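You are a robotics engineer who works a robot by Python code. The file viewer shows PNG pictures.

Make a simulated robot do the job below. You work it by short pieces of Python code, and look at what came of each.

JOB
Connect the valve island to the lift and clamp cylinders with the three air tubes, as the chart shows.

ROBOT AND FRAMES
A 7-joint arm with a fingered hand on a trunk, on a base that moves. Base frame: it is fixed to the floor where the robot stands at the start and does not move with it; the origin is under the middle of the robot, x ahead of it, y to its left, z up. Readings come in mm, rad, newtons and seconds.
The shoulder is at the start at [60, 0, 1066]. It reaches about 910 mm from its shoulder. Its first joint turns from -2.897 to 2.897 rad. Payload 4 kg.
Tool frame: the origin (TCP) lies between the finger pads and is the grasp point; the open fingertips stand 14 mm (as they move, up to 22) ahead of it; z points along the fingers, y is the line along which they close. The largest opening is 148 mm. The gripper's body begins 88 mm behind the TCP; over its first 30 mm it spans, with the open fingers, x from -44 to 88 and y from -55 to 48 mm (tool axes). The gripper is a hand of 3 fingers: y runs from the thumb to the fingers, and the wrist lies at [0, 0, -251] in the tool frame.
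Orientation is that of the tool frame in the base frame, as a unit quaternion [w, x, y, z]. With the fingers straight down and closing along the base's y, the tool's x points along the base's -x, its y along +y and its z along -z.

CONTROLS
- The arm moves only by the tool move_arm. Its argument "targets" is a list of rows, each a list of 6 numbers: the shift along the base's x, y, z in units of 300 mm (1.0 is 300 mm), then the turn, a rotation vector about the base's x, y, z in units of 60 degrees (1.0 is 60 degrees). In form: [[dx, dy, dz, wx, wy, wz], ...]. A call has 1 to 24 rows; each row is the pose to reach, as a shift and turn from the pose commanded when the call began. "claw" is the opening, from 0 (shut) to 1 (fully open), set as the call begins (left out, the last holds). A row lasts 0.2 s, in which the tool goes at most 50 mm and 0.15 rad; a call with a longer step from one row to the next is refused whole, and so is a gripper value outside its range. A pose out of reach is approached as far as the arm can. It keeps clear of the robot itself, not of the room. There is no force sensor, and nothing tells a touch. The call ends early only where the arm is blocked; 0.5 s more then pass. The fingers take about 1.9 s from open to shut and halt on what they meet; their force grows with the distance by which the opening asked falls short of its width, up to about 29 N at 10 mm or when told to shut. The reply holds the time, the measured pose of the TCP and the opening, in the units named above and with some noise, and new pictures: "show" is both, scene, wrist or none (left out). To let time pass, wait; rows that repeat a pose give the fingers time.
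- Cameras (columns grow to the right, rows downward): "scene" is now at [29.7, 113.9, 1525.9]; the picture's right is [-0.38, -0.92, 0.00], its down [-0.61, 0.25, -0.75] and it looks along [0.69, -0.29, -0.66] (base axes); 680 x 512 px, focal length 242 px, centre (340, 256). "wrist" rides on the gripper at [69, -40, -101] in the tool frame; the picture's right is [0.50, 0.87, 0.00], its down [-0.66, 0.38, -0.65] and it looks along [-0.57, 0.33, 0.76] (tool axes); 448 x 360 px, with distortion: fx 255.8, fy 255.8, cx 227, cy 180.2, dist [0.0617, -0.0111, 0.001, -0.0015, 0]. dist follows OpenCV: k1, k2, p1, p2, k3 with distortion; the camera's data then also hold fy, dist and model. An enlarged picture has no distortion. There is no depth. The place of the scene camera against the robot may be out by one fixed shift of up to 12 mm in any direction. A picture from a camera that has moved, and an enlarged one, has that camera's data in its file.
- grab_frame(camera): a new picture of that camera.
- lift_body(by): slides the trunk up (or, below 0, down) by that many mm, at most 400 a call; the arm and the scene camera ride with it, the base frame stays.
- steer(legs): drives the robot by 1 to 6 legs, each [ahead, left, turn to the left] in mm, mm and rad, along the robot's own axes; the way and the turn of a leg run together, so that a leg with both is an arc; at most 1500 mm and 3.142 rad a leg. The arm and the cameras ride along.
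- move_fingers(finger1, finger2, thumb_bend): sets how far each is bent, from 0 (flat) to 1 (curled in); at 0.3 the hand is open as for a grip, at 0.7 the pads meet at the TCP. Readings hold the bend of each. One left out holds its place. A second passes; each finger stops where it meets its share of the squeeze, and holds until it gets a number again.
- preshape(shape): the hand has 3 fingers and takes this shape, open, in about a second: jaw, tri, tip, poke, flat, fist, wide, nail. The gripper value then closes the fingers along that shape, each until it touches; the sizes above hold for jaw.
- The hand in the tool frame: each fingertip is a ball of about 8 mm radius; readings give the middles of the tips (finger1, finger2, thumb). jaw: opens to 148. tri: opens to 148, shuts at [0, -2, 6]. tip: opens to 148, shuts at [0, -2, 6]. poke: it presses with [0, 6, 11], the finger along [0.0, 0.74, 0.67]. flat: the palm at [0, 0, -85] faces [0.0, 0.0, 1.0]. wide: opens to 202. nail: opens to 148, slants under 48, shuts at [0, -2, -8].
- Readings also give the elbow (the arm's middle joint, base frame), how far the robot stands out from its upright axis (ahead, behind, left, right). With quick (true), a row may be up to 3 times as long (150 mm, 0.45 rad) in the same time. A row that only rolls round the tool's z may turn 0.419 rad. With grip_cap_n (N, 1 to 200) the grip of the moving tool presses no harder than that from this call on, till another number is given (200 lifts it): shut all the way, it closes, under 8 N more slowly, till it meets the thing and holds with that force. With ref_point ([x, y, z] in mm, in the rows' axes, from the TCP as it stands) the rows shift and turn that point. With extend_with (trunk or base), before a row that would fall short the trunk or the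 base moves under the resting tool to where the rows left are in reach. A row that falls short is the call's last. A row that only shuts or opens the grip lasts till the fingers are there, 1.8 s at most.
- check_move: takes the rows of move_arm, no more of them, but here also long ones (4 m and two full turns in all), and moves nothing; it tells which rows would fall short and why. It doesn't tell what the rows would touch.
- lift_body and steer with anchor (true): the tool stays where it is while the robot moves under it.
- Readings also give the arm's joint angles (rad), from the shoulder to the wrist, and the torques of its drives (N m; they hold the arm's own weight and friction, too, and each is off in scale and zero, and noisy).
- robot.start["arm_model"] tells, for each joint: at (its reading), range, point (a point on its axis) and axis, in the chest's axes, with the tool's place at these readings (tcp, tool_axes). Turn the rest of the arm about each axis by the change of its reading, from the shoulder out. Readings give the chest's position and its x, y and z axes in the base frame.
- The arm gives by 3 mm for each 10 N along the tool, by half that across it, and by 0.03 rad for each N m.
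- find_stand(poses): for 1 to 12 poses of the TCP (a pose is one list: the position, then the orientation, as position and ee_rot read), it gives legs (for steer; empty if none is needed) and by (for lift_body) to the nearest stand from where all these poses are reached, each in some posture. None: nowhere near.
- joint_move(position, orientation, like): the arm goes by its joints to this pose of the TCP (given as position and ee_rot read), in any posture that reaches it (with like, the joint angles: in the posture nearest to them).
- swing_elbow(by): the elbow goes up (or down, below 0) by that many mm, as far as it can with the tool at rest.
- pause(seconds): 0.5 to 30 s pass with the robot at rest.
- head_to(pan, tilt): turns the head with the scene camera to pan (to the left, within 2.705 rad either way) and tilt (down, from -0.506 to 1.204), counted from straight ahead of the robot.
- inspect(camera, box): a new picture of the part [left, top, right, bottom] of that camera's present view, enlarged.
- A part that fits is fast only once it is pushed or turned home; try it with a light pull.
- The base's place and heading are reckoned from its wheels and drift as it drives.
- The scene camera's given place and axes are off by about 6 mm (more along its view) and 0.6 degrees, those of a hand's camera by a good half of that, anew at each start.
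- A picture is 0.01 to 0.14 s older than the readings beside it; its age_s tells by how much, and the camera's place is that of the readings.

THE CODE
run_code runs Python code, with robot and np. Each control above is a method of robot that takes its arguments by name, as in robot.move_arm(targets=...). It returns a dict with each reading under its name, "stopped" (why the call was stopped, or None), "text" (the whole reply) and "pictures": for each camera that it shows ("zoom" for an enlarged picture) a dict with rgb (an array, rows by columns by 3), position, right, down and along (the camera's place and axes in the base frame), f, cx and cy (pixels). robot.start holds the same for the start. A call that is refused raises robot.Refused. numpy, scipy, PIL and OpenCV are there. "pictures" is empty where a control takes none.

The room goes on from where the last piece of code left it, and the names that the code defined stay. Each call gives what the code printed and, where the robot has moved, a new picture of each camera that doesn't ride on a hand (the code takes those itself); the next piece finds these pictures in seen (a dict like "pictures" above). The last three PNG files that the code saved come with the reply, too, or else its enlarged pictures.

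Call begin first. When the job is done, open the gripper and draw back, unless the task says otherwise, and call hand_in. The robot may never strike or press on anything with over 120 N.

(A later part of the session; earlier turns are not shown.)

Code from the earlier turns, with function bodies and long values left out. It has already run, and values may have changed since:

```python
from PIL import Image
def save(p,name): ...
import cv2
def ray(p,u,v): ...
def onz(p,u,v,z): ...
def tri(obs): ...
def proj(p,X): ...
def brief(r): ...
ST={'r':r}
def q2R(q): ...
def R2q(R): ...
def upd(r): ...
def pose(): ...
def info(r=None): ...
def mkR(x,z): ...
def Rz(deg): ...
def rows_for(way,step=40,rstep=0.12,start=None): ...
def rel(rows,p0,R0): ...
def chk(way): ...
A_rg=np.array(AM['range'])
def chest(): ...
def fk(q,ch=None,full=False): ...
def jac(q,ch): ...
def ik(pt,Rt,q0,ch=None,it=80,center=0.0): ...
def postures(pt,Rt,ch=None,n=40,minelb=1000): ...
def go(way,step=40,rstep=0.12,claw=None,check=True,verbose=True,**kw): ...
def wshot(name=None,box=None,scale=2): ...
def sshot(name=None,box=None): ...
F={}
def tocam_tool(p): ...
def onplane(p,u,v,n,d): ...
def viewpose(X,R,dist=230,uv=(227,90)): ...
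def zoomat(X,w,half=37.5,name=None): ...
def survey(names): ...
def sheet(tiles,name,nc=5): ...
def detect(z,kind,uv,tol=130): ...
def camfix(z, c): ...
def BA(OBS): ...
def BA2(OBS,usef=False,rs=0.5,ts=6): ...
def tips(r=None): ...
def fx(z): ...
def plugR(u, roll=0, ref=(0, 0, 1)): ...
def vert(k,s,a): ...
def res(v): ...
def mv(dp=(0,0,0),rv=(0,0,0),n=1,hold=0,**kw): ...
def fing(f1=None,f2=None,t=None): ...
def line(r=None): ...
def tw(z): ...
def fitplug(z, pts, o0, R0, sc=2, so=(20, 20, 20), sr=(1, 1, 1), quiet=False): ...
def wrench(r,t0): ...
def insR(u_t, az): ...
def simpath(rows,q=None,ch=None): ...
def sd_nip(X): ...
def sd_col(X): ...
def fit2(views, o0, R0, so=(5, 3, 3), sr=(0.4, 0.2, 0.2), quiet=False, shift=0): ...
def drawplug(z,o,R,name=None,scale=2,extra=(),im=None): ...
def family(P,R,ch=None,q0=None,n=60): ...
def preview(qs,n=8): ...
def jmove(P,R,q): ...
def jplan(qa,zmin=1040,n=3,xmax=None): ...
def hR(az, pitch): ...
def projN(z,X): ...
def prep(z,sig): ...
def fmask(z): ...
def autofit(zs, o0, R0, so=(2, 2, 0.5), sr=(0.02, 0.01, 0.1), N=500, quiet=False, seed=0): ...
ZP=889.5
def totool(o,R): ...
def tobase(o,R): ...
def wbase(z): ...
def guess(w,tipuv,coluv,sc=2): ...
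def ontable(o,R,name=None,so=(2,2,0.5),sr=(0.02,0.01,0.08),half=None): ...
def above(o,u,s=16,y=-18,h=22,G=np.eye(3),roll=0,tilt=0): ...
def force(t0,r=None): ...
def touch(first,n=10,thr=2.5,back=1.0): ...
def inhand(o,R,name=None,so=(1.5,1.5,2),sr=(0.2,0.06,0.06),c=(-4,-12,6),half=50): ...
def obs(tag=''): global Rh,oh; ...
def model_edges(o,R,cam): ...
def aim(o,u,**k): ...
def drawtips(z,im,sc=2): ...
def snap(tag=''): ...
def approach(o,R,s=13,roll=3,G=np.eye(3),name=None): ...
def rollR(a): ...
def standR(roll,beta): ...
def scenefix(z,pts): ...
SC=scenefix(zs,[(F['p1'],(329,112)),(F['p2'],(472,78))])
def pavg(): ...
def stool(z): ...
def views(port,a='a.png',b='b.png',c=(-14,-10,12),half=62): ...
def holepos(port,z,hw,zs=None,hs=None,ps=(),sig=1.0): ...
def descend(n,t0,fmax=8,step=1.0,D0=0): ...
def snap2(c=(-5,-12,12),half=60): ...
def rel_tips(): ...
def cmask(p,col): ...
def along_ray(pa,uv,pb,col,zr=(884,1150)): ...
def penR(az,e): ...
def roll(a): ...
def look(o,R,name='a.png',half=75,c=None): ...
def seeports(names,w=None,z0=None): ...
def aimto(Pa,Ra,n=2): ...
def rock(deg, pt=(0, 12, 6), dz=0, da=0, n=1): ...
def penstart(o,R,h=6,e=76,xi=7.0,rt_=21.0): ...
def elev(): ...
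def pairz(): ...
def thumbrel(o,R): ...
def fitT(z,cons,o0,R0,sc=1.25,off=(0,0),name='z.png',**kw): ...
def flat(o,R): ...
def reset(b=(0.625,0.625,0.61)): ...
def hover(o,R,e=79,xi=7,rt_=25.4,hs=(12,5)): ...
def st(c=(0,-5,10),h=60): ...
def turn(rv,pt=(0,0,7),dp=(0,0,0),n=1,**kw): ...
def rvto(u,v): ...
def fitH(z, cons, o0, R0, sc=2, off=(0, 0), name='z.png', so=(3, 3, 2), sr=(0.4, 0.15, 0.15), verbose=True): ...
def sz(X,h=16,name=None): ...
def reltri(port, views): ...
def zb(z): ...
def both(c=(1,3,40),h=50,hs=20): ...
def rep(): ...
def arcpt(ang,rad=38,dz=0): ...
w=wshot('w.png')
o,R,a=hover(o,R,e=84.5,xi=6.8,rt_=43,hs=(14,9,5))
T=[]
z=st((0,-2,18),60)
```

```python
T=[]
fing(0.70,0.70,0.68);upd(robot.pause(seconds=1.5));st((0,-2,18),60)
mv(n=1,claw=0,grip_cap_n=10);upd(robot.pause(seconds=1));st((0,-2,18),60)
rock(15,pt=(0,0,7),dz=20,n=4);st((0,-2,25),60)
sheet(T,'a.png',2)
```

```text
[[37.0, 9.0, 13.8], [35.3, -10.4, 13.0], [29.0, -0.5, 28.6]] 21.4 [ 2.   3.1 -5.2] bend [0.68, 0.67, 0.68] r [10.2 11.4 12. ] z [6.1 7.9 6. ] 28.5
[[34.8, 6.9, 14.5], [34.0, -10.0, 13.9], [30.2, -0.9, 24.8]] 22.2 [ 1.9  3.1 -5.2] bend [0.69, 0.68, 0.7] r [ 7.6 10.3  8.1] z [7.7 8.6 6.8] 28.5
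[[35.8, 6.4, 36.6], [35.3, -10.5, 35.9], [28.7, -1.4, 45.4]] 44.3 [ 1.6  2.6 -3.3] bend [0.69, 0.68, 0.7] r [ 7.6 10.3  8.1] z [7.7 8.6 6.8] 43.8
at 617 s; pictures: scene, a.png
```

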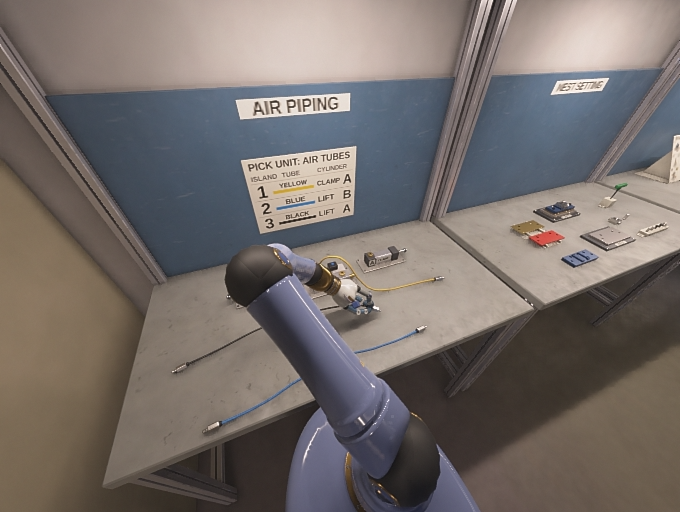

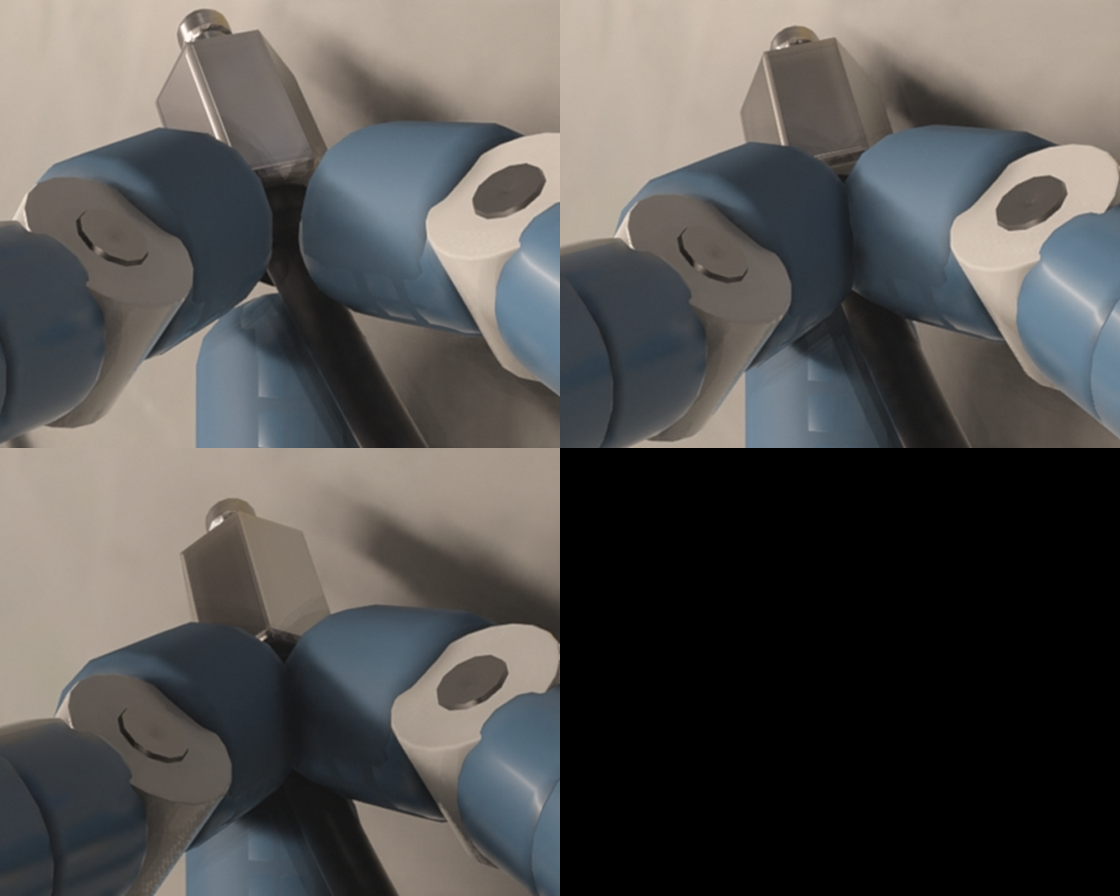

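```python
T=[]
rock(22,pt=(0,0,7),dz=25,n=5);rock(24,pt=(0,0,7),dz=40,n=5);snap2((0,-2,30),60);info()
Rv=penR(280,90)
P,_=pose()
r=go([(np.array([740,-230,1115.]),penR(262,90)),(np.array([862,-221,1115.]),Rv)],step=22,rstep=0.08)
upd(robot.pause(seconds=0.5));snap2((0,-2,30),60)
w=wshot('w.png');sheet(T,'a.png',2)
```

```text
t 620.8 pos [691.0, -229.4, 999.9] x [-0.911, 0.413, 0.007] z [-0.009, -0.004, -1.0] open 0.3 stop None
  J [0.079, 0.387, -0.391, 1.911, 0.176, 0.885, -1.801] elbow [472.8, -68.0, 1429.2] base [259.7, -17.7, -0.103] chestz 1129.3
t 625.1 pos [861.6, -222.5, 1116.1] x [-0.985, -0.171, 0.004] z [-0.004, 0.004, -1.0] open 0.3 stop None
  J [0.133, 0.737, -0.253, 0.93, 0.169, 1.497, -2.176] elbow [565.3, -90.3, 1354.3] base [259.7, -17.8, -0.103] chestz 1129.4
at 626 s; pictures: scene, w.png, a.png
```

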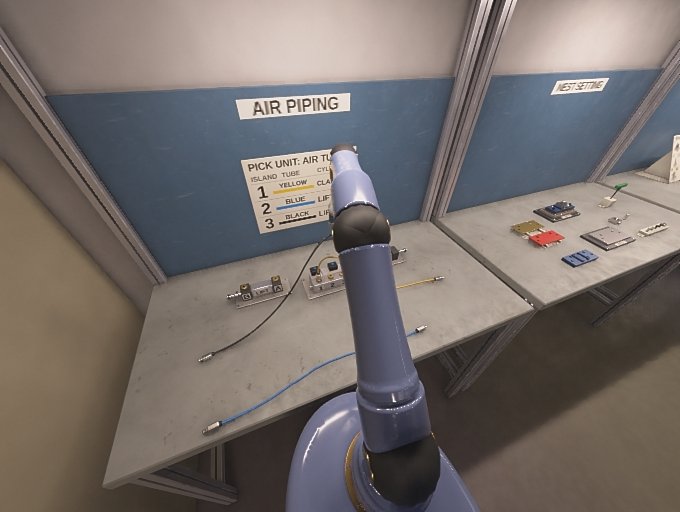

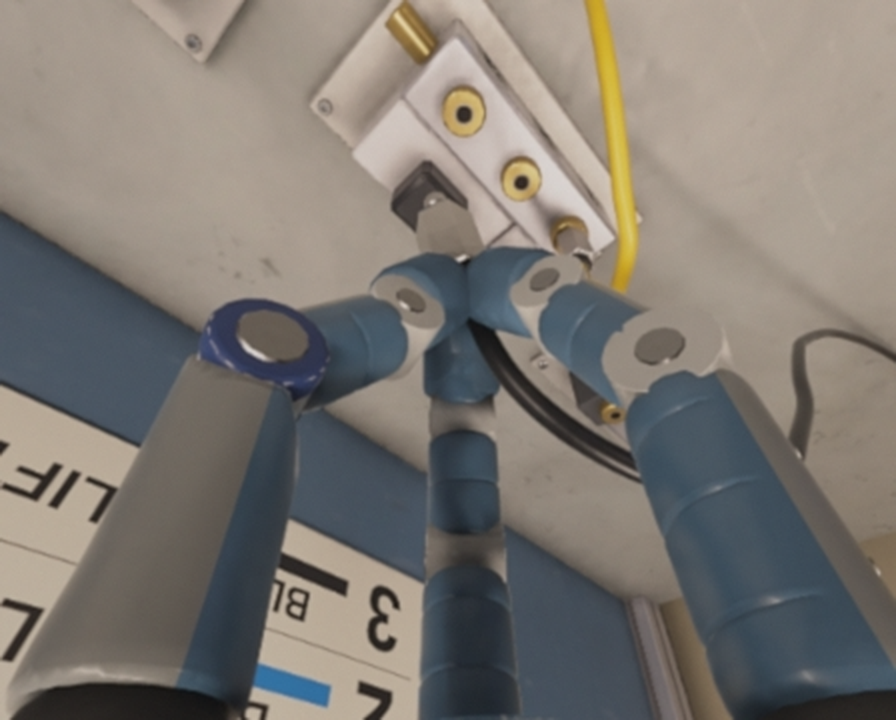

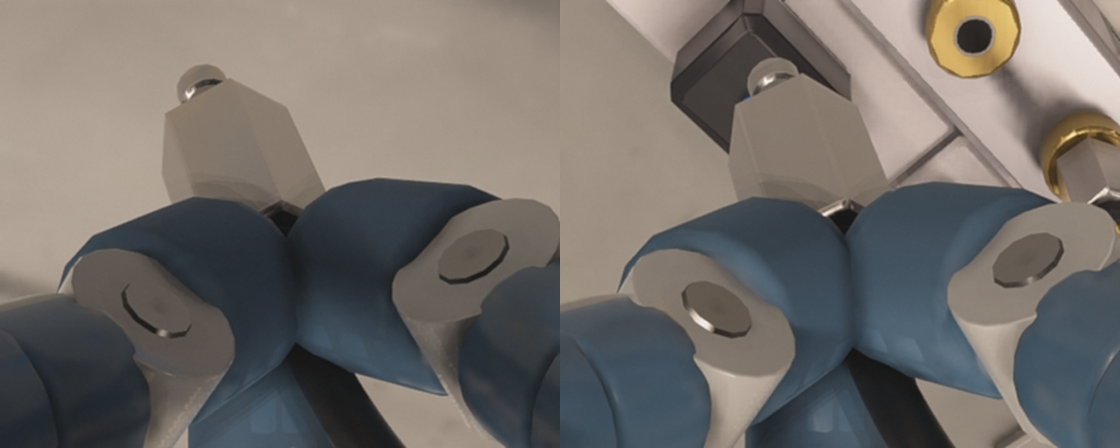

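```python
out=seeports(['p3','p2'])
z=snap2((0,-8,44),37.5)
Image.fromarray(cv2.resize(z['rgb'],None,fx=2,fy=2,interpolation=cv2.INTER_CUBIC)).save('z.png');print(tips())
```

```text
p3 [ 862.03 -221.75  942.85] [ 0.03 -1.05  0.  ]
p2 [ 867.95 -175.98  942.85] [-0.05 -0.98  0.  ]
bend [0.69, 0.68, 0.7] r [ 7.6 10.   7.4] z [7.7 8.9 6.3]
at 626 s; pictures: z.png
```

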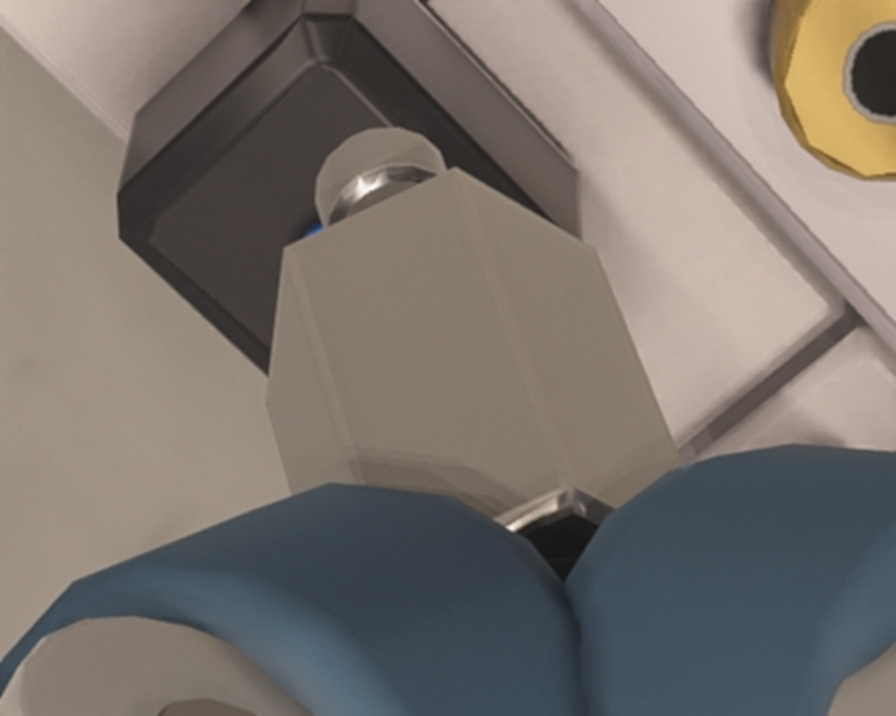

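```python
cons=[('v',0,0,(455,168)),('v',1,0,(285,248)),('v',2,0,(266,402)),('v',5,0,(598,250)),('v',0,1,(570,490)),('r',2,(290,490)),('r',5,(680,455)),('n',(315,195)),('n',(443,160)),('n',(370,128))]
Rg=plugR([0,0.28,-1],ref=(0,-1,0));og=np.array([-0.5,1.5,16])-31.7*Rg[:,0]
oh,Rh=fitH(z,cons,og,Rg,so=(3,3,1.0),sr=(0.4,0.2,0.2))
```

```text
o [ 1.15 -9.92 44.15] u [-0.024, 0.272, -0.962] n [-0.38 -0.89 -0.24] tip [  1.46 -13.45  56.66] sd [0.52 0.25 1.23] [0.8  0.4  0.47] shift [0. 0. 0.] 
 res [-0.6 -0.2  0.3 -0.5  0.6 -1.  -2.  -0.5  0.8  0.3  1.5 -1.6  0.1 -0.   1.1]
base o [ 862.15 -232.2  1071.81] u [-0.02, 0.268, 0.963] tip [ 862.41 -235.69 1059.29]  root in tool [ 0.38 -1.31 13.65]
at 626 s; pictures: z.png
```

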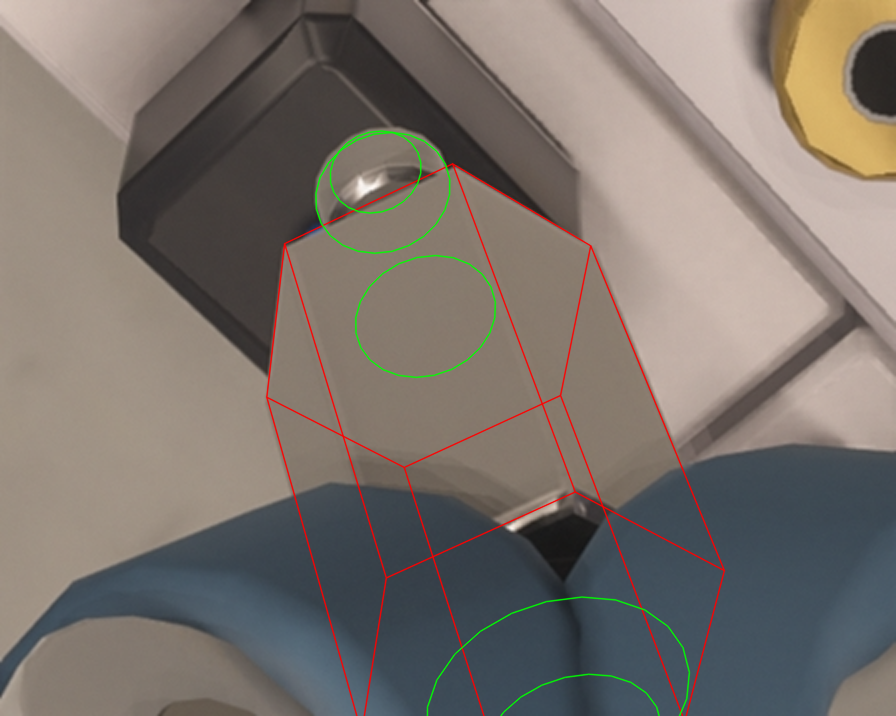

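```python
port=out['p3'][0].copy();tipT=oh-13*Rh[:,0]+np.array([-0.42,0.2,0.88])*2.5
Rv=penR(280,100)
go([(port+[6,0,80]-Rv@tipT,Rv),(port+[2,0,25]-Rv@tipT,Rv)],step=12,rstep=0.05)
upd(robot.swing_elbow(by=-70));info()
w=wshot('w.png');zs=sz(port+[0,0,30],40,'b.png')
```

```text
t 627.9 pos [864.7, -217.4, 1027.8] x [-0.984, -0.178, -0.005] z [-0.025, 0.17, -0.985] open 0.3 stop None
  J [0.225, 0.848, -0.168, 1.002, 0.274, 1.401, -2.251] elbow [583.3, -119.5, 1325.9] base [259.7, -17.8, -0.103] chestz 1129.4
t 630.1 pos [864.3, -217.0, 1029.0] x [-0.984, -0.177, -0.007] z [-0.023, 0.168, -0.986] open 0.3 stop None
  J [-0.176, 1.147, -1.274, 1.002, 1.154, 1.712, -2.602] elbow [635.7, -35.9, 1257.4] base [259.7, -17.8, -0.103] chestz 1130.1
at 632 s; pictures: scene, w.png, b.png
```

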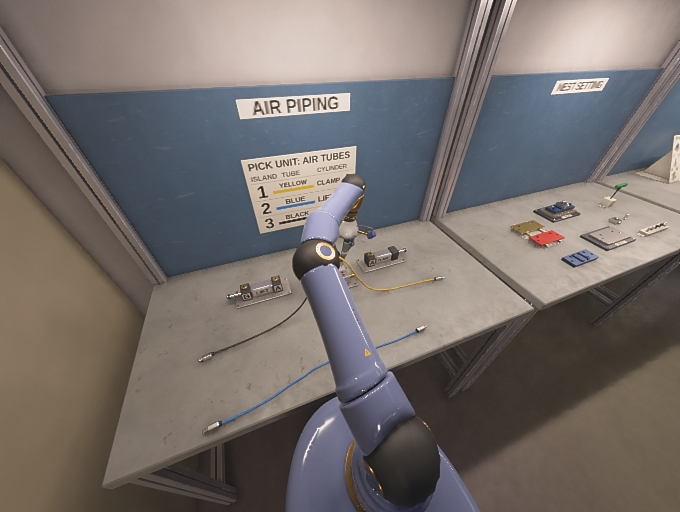

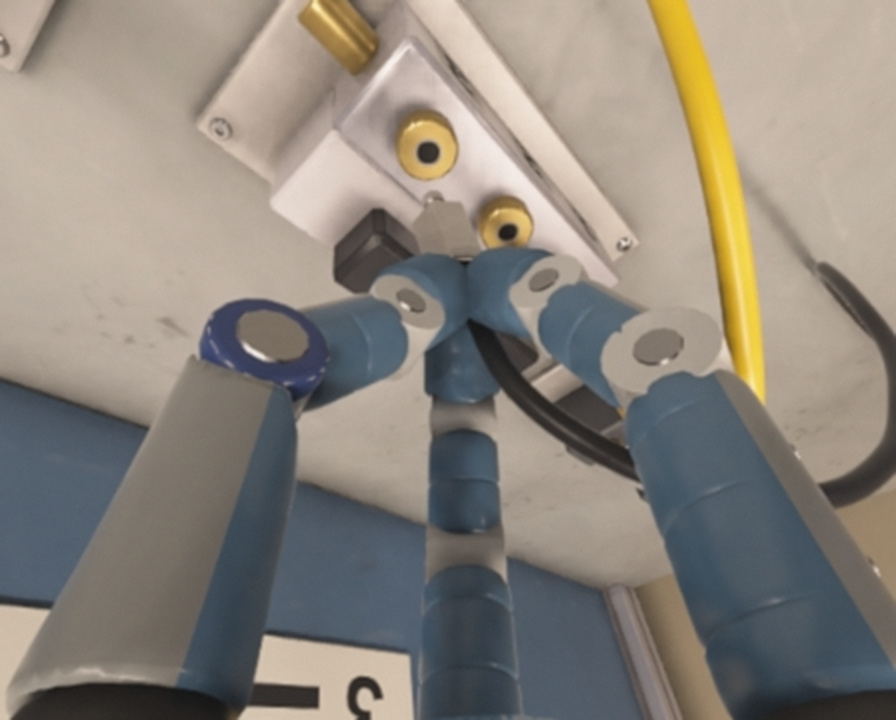

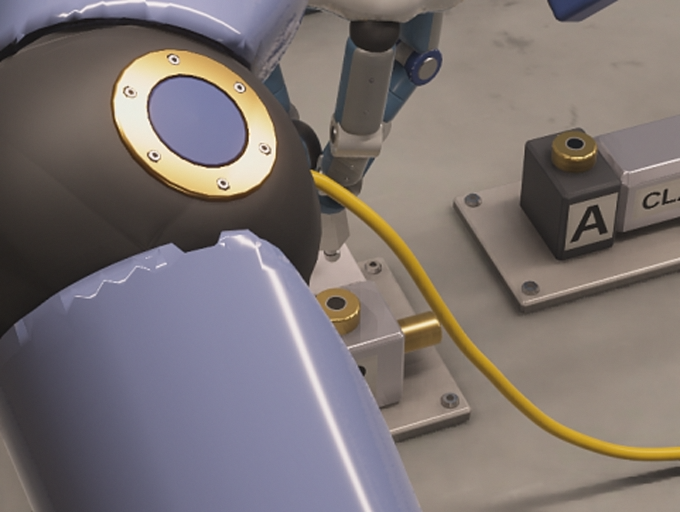

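```python
upd(robot.swing_elbow(by=-22))
out=seeports(['p3']);port=out['p3'][0].copy()
P,Rt=pavg();mv(port+[0,0,12]-(P+Rt@tipT),n=4);upd(robot.pause(seconds=0.5))
zs=sz(port+[0,0,16],18,'b.png')
z=snap2((0,-12,58),37.5)
Image.fromarray(cv2.resize(z['rgb'],None,fx=2,fy=2,interpolation=cv2.INTER_CUBIC)).save('z.png');info()
```

```text
p3 [ 861.36 -221.37  942.85] [-0.64 -0.67  0.  ]
t 638.5 pos [860.4, -218.1, 1012.7] x [-0.984, -0.178, -0.005] z [-0.025, 0.17, -0.985] open 0.3 stop None
  J [-0.197, 1.19, -1.332, 1.044, 1.215, 1.716, -2.641] elbow [638.4, -28.2, 1245.4] base [259.7, -17.8, -0.103] chestz 1129.7
at 639 s; pictures: scene, b.png, z.png
```

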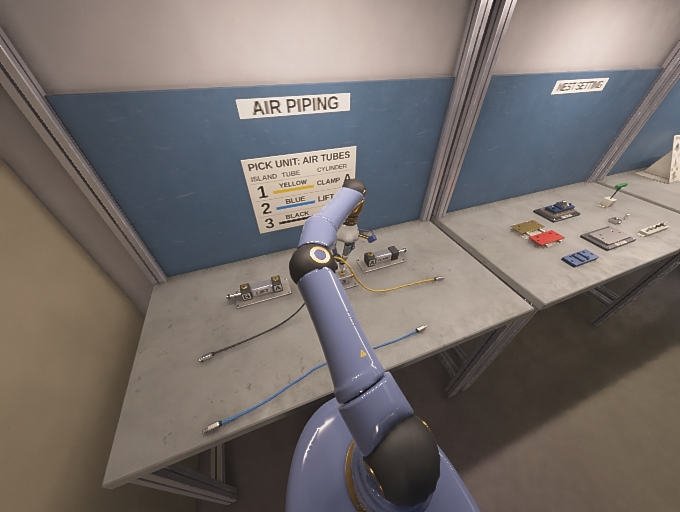

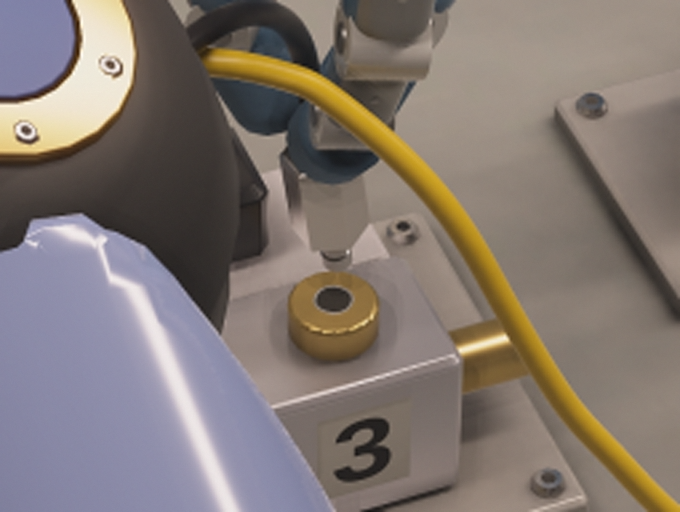

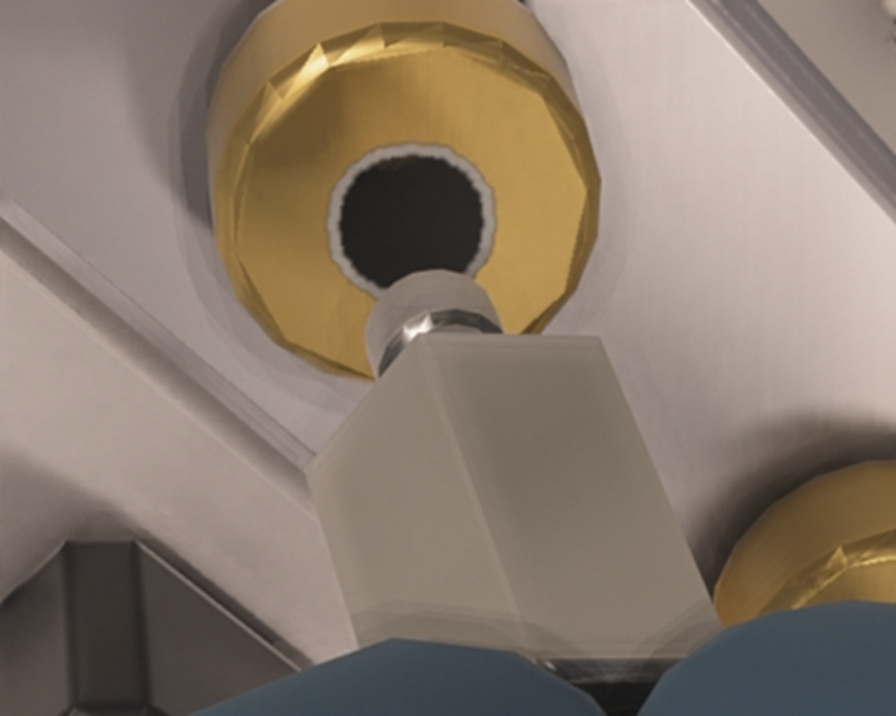

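```python
def aimport(z,hu,tu,zs,hs,ts):
    global port,tipT
    P,Rt=z['tcp'];pw=onz(zb(z),hu[0]/2,hu[1]/2,port[2])
    dd=reltri(pw,[(zb(z),(hu[0]/2,hu[1]/2),(tu[0]/2,tu[1]/2)),(camfix(zs,SC),hs,ts)])
    port=pw;tipT=Rt.T@(pw+dd-P);print('port',pw,'tip in tool',tipT);return dd
dd=aimport(z,(412,224),(425,313),zs,(333,299),(338,263))
T=[]
mv([-dd[0],-dd[1],-(dd[2]-5)],n=3);t0=np.array(ST['r']['joint torques']);rep()
mv([0,0,-3.5],n=2);rep();both((0,-9,42))
sheet(T,'a.png',2)
```

```text
tip - hole [-0.4  -1.07 11.67] miss [0.06 0.06]
port [ 860.13 -221.55  942.85] tip in tool [  1.78 -14.25  56.56]
tip-port [ 0.  -0.3  6.5] F [-0. -0. -0.] bend [0.69, 0.68, 0.7] r [8.  9.3 7.4] z [8.3 9.3 6.3]
tip-port [-0.8 -1.7  2.9] F [ 0.  -0.1  0.3] bend [0.69, 0.68, 0.7] r [8.  9.3 7.4] z [8.3 9.3 6.3]
at 640 s; pictures: scene, a.png
```

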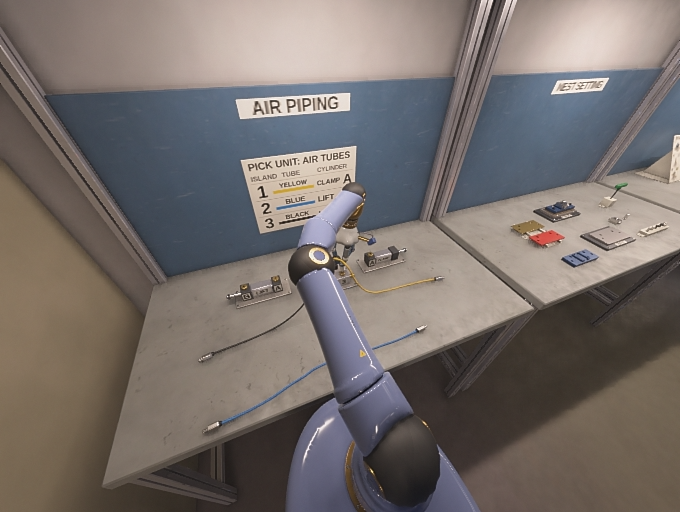

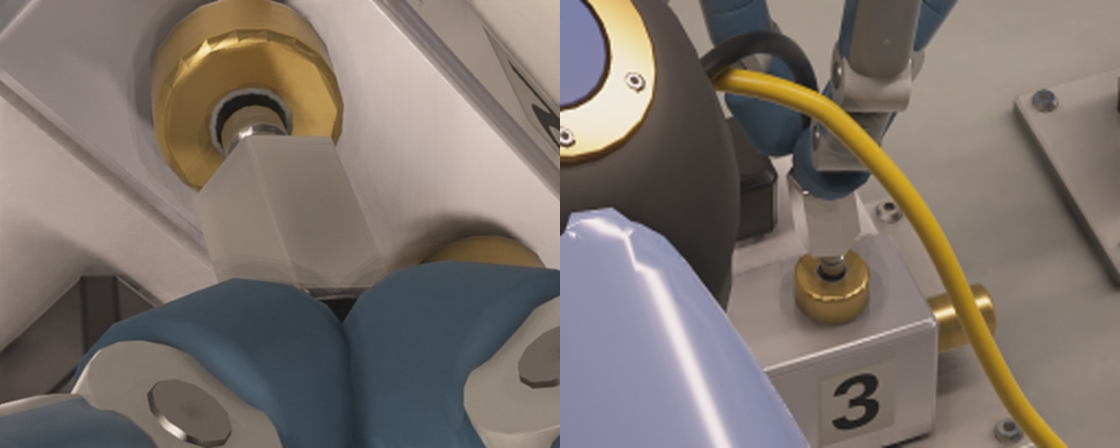

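```python
T=[]
mv([0,0.4,-3],n=2);rep();mv([0,0,-3],n=2);rep();both((0,-9,42))
CH=np.array([0.3,-0.8,8.5]);Rt=pose()[1];off=Rt@(CH-tipT);print(off)
mv([-off[0]*0.9,-off[1]*0.9,-1],n=3);tipT=tipT+Rt.T@np.array([off[0]*0.9,off[1]*0.9,-0.3]);rep()
mv([0,0,-2],n=2);rep();both((0,-9,42))
sheet(T,'a.png',2)
```

```text
tip-port [ 0.8 -0.  -0.9] F [-0.1 -0.   0.4] bend [0.69, 0.68, 0.7] r [8.  9.3 7.4] z [8.3 9.3 6.3]
tip-port [ 0.3  0.9 -2.9] F [-0.1  0.4  3.3] bend [0.69, 0.67, 0.7] r [8.  9.8 7.4] z [8.3 8.9 6.3]
[ 0.21  5.13 49.66]
tip-port [-0.7  0.8 -3.2] F [0.1 0.6 3. ] bend [0.69, 0.68, 0.7] r [8.  9.8 7.4] z [8.3 9.2 6.3]
tip-port [-0.9 -0.3 -5.4] F [-0.1  0.3  3.1] bend [0.69, 0.68, 0.7] r [8.  9.8 7.8] z [8.3 9.2 6.4]
at 644 s; pictures: scene, a.png
```

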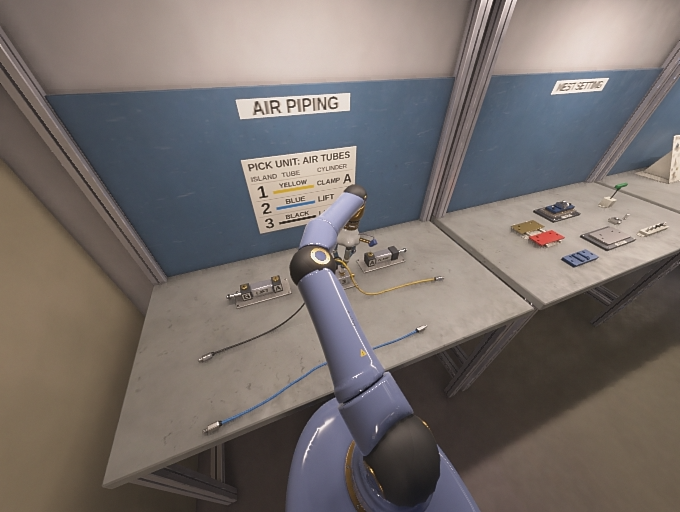

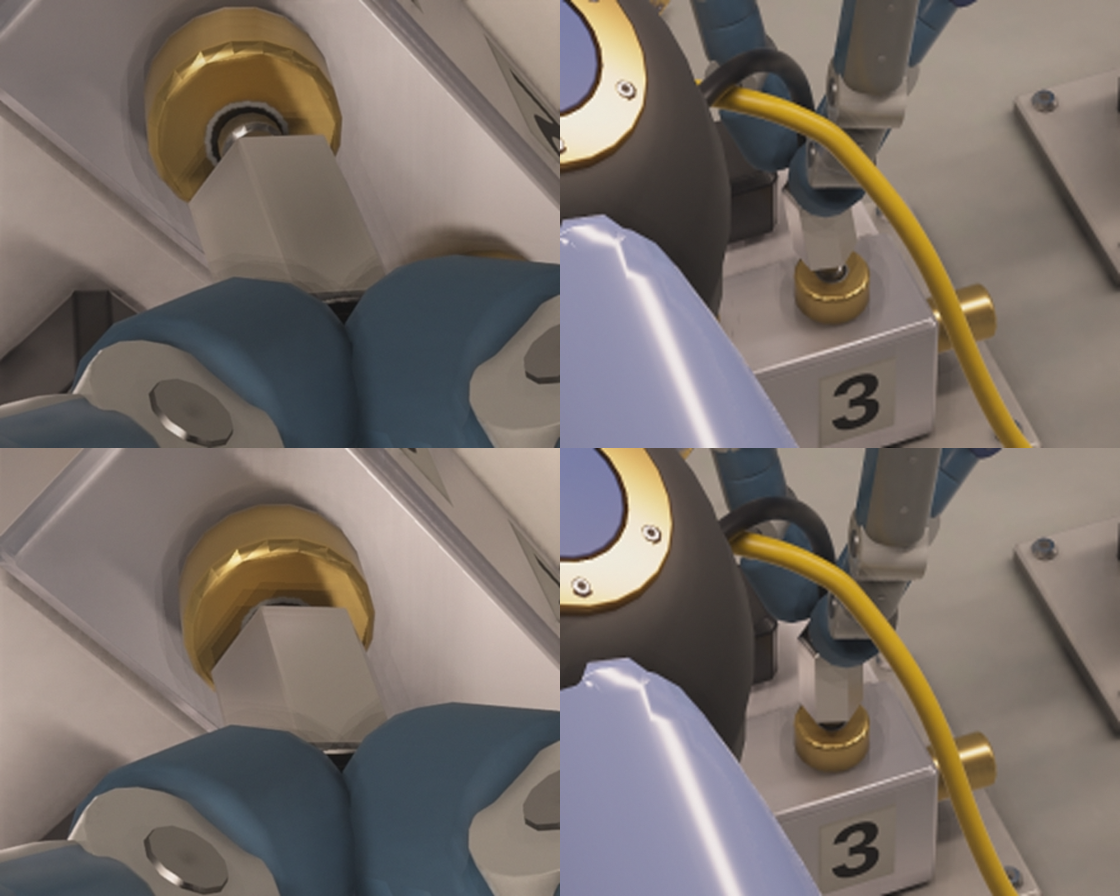

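```python
def depth():
    P,Rt=pavg();return (P+Rt@tipT-port)
def pushhome(c,nmax=12,fmax=20):
    for i in range(nmax):
        mv([0,0,-2],n=2);rep();d=depth();f=force(t0)[2]
        if f>fmax or (d[2]<-12.5 and f>15) or np.hypot(*d[:2])>4: break
    both(c)
T=[];pushhome((0,-9,42));sheet(T,'a.png',2)
```

```text
tip-port [-0.5 -0.4 -5.9] F [-0.2  0.3  4.8] bend [0.69, 0.68, 0.7] r [8.  9.8 7.8] z [8.3 9.2 6.4]
tip-port [ 0.2  0.2 -6.7] F [-0.1  0.2  7.4] bend [0.69, 0.68, 0.7] r [8.  9.8 7.8] z [8.3 9.2 6.4]
tip-port [-0.6  0.1 -8. ] F [ 0.   0.1 10.3] bend [0.69, 0.68, 0.7] r [ 7.2 10.6  7.8] z [7.5 8.4 6.4]
tip-port [-0.3  0.3 -9.9] F [-0.   0.3 12.9] bend [0.69, 0.68, 0.7] r [7.2 9.5 7.8] z [7.5 7.3 6.4]
tip-port [ -1.1  -0.5 -11.9] F [ 0.5 -0.1 10.3] bend [0.7, 0.68, 0.7] r [ 7.2 10.2  7.8] z [7.5 8.1 6.4]
tip-port [ -0.8  -0.3 -14.1] F [ 0.1 -0.2 13.2] bend [0.7, 0.68, 0.7] r [ 7.2 10.2  7.8] z [7.5 8.1 6.4]
tip-port [ -0.6  -0.3 -14.4] F [ 0.7 -1.5 16.7] bend [0.7, 0.68, 0.7] r [ 7.2 10.2  7.8] z [7.5 8.1 6.4]
at 649 s; pictures: scene, a.png
```

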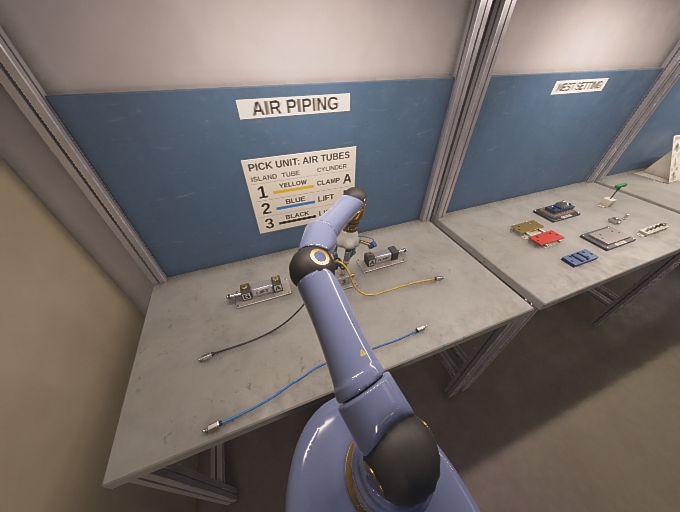

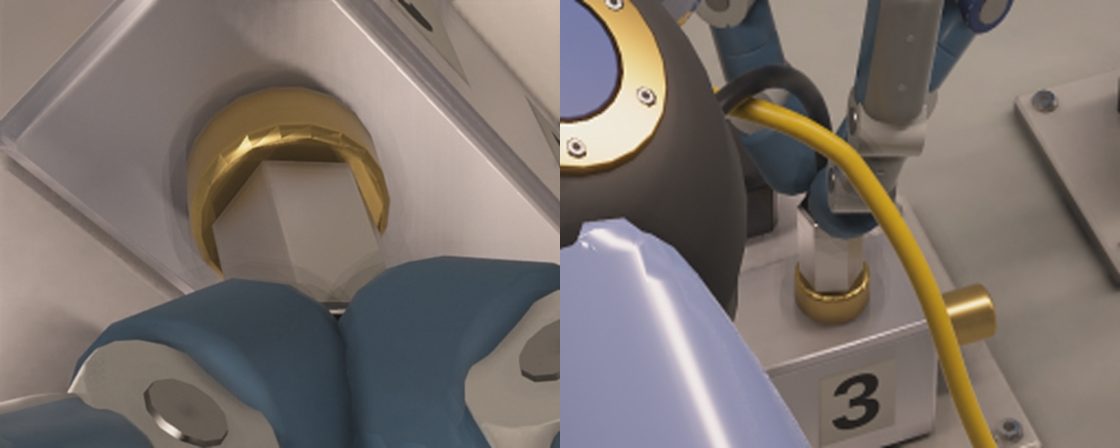

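```python
def pulltest(c):
    n=0
    for i in range(10):
        f=force(t0)[2];d=3 if f>2 else 1.5
        mv([0,0,d],n=2);rep()
        if force(t0)[2]<-7: break
    both(c)
def letgo(up=(40,70),side=25,claw=0.3):
    mv([0,0,-4],n=2);mv(n=1,claw=claw);upd(robot.pause(seconds=0.5));Rt=pose()[1];y=Rt[:,1].copy();y[2]=0
    mv([0,0,up[0]],n=4);mv(-y*side+[0,0,up[1]],n=5);info()
T=[];pulltest((0,-9,42));sheet(T,'a.png',2)
if depth()[2]<-9.5 and force(t0)[2]<-6:
    letgo();w=wshot('w.png');zs=sz(port+[0,0,30],60,'b.png')
```

```text
tip-port [ -0.6   0.1 -13.3] F [ 1.6 -2.9 10.8] bend [0.7, 0.68, 0.7] r [ 7.2 10.2  7.8] z [7.5 8.1 6.4]
tip-port [ -0.4  -0.1 -12.2] F [-0.6 -2.1  6.1] bend [0.7, 0.68, 0.7] r [ 7.2 10.2  7.8] z [7.5 8.1 6.4]
tip-port [  0.9   0.5 -10.9] F [ 0.7 -1.6  1.5] bend [0.7, 0.68, 0.7] r [ 7.2 10.2  7.7] z [7.5 8.1 7.4]
tip-port [  1.   -0.1 -10.7] F [-0.3 -0.8 -1.1] bend [0.7, 0.68, 0.7] r [ 7.2 10.2  7.7] z [7.5 8.1 7.4]
tip-port [  1.2  -0.8 -10.3] F [-0.3 -0.7 -5.1] bend [0.7, 0.68, 0.7] r [ 7.2 10.8  7.7] z [7.5 8.7 7.4]
tip-port [ 1.4 -0.9 -9.8] F [-0.3 -0.9 -8.4] bend [0.7, 0.68, 0.7] r [ 7.2 10.8  7.7] z [7.5 8.7 7.4]
t 657.6 pos [864.8, -247.5, 1101.6] x [-0.984, -0.178, -0.003] z [-0.027, 0.168, -0.985] open 45.3 stop None
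  J [0.031, 1.091, -1.197, 0.656, 1.105, 1.873, -2.47] elbow [617.0, -98.8, 1274.5] base [259.7, -17.8, -0.103] chestz 1130.7
at 658 s; pictures: scene, a.png, w.png, b.png
```

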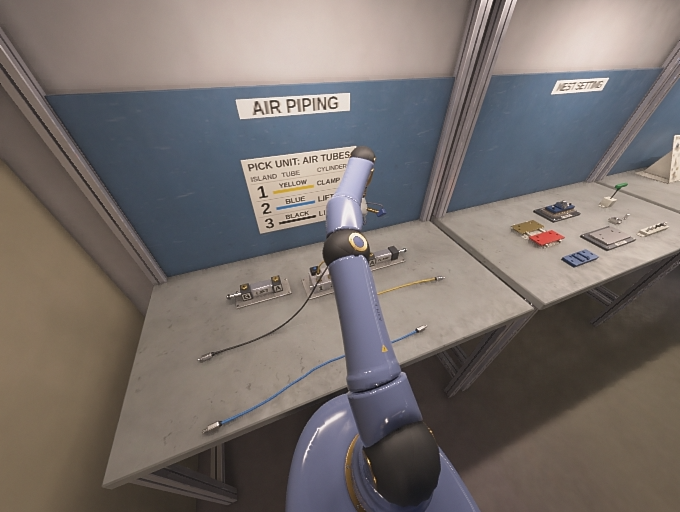

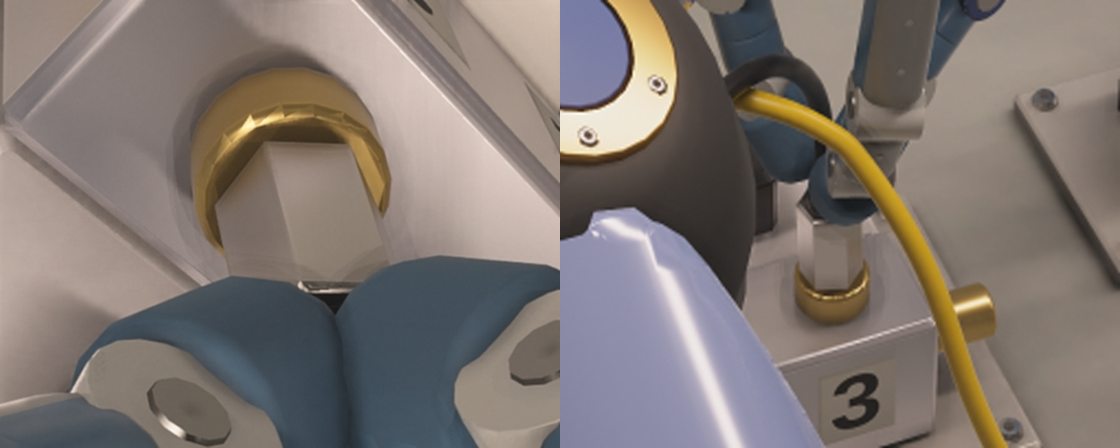

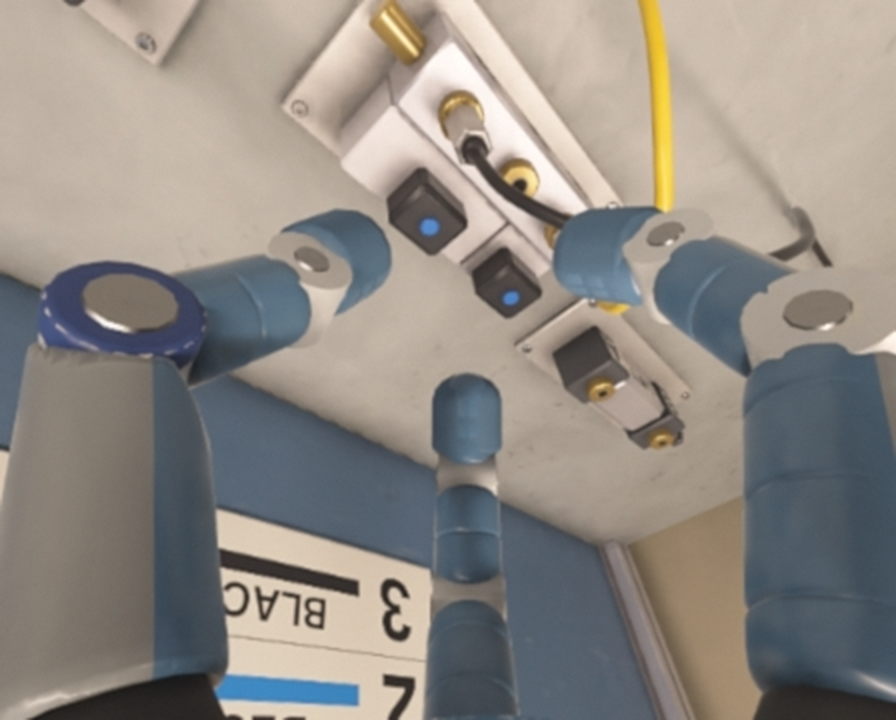

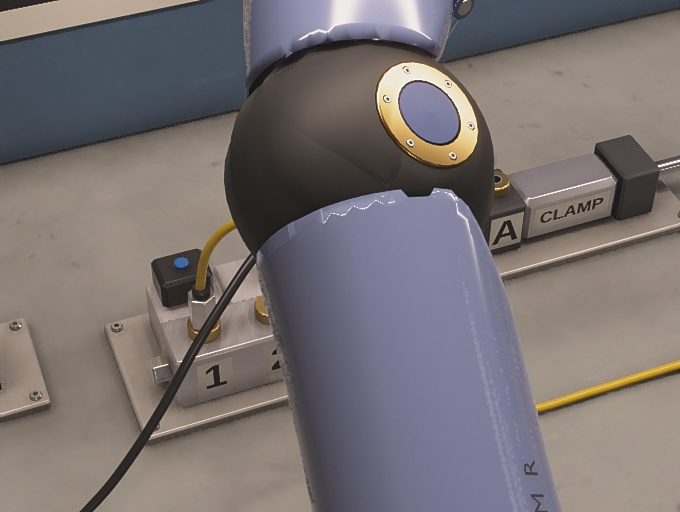

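```python
F['p3']=port.copy()
go([(np.array([740,-300,1110.]),penR(272,90))],verbose=False)
upd(robot.swing_elbow(by=100))
o=np.array([555.5,-361.5,ZP]);R=plugR([0.06,1,0])
P,Rp,a=penstart(o,R,30,84.5,7,43)
go([(P+[0,0,90],Rp),(P,Rp)])
print(A_rg.T)
Pe=np.array([558,-322,911.]);simpath([(Pe,penR(266.5,e)) for e in (84,72,60,48,38,28)])
print(robot.check_move(targets=rel([(Pe,penR(266.5,e)) for e in (84,72,60,48,38,28)],*pose()))['text'])
mv(n=1,grip_cap_n=8);fing(0.665,0.665,0.513);upd(robot.pause(seconds=1));fing(0.665,0.665,0.513);print(tips())
w=wshot('w.png');zs=sz([850,-150,980],60,'b.png')
```

```text
t 663.1 pos [557.5, -324.1, 931.2] x [-0.998, 0.058, -0.003] z [-0.003, -0.094, -0.996] open 45.3 stop None
  J [0.463, 0.387, -0.34, 2.189, 0.127, 0.518, -2.496] elbow [449.0, -121.2, 1429.5] base [259.7, -17.8, -0.103] chestz 1129.5
[[-2.86 -1.47 -2.57  0.03 -2.86 -2.01 -3.  ]
 [ 2.86  2.06  2.57  2.57  2.86  2.01  3.  ]]
[ 0.5   0.43 -0.28  2.21  0.1   0.45 -2.45] 0.0 elb [ 457. -130. 1421.] wr [ 560. -296. 1160.]
[ 0.17  0.43 -0.52  2.33 -0.15  0.23 -2.1 ] 0.0 elb [ 480.  -87. 1422.] wr [ 563. -245. 1149.]
[-0.27  0.59 -0.88  2.43 -0.29  0.05 -1.77] 0.0 elb [ 529.  -16. 1396.] wr [ 566. -197. 1128.]
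[-0.57  0.87 -1.06  2.49 -0.21 -0.09 -1.6 ] 0.0 elb [ 575.   69. 1334.] wr [ 568. -155. 1097.]
[-0.73  1.11 -1.09  2.5  -0.09 -0.12 -1.49] 0.0 elb [ 590.  133. 1263.] wr [ 570. -125. 1065.]
[-0.87  1.36 -1.07  2.49  0.05 -0.09 -1.39] 0.0 elb [ 582.  185. 1184.] wr [ 572. -101. 1029.]
every row is in reach
fingertips at the last pose, as now bent (base frame): [[532.0, -319.0, 896.0], [586.0, -323.0, 897.0], [557.0, -342.0, 937.0]]
bend [0.66, 0.66, 0.51] r [16.4 16.6 43.1] z [5.8 5.6 6.3]
at 667 s; pictures: scene, w.png, b.png
```

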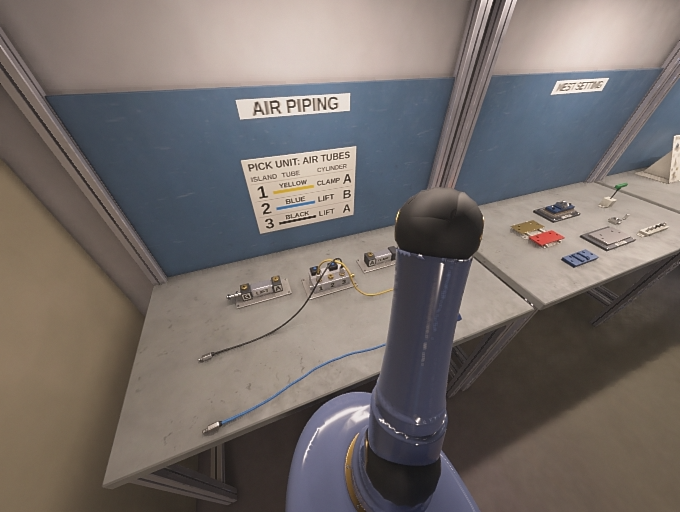

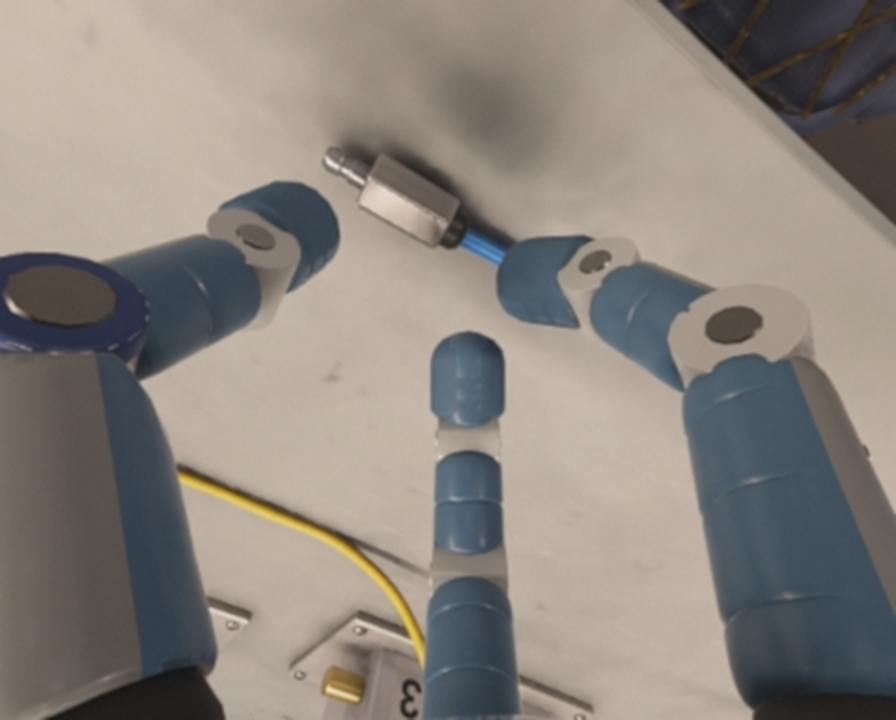

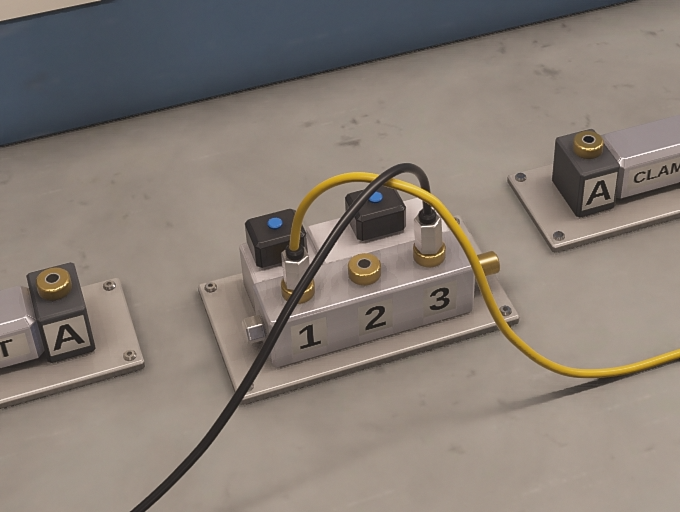

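```python
o,R=guess(wbase(w),(324,156),(465,238));o,R=flat(*ontable(o,R,None,so=(2,2,0.5),sr=(0.03,0.01,0.1)))
o,R,a=hover(o,R,e=84.5,xi=6.8,rt_=43,hs=(14,9,5))
T=[];t0=np.array(ST['r']['joint torques']);st((0,-14,12),80);sheet(T,'a.png',2)
```

```text
len 45.5
o [ 554.13 -362.57  889.28] u [0.045, 0.999, 0.008] n [-0.03 -0.01  1.  ] tip [ 553.54 -375.56  889.17] score 84.1
o [ 555.4  -364.33  889.67] u [0.044, 0.999, 0.007] n [-0.01 -0.01  1.  ] tip [ 554.83 -377.32  889.57] score 71.8
o [ 554.26 -362.56  889.86] u [0.039, 0.999, 0.009] n [ 0.   -0.01  1.  ] tip [ 553.75 -375.55  889.74] score 60.5
o [ 554.57 -363.59  889.95] u [0.044, 0.999, 0.009] n [ 0.01 -0.01  1.  ] tip [ 554.   -376.57  889.83] score 57.8
[[43.3, 15.2, 11.8], [44.3, -13.2, 11.9], [-7.4, 1.3, 16.5]] 19.87219298570176 84.1
[[43.3, 15.2, 11.8], [44.3, -13.2, 11.9], [-7.4, 1.3, 16.5]] 19.9 [-0. -0. -0.] bend [0.66, 0.66, 0.51] r [16.4 16.6 43.1] z [5.8 5.6 6.3] 84.1
at 669 s; pictures: scene, z.png, a.png
```

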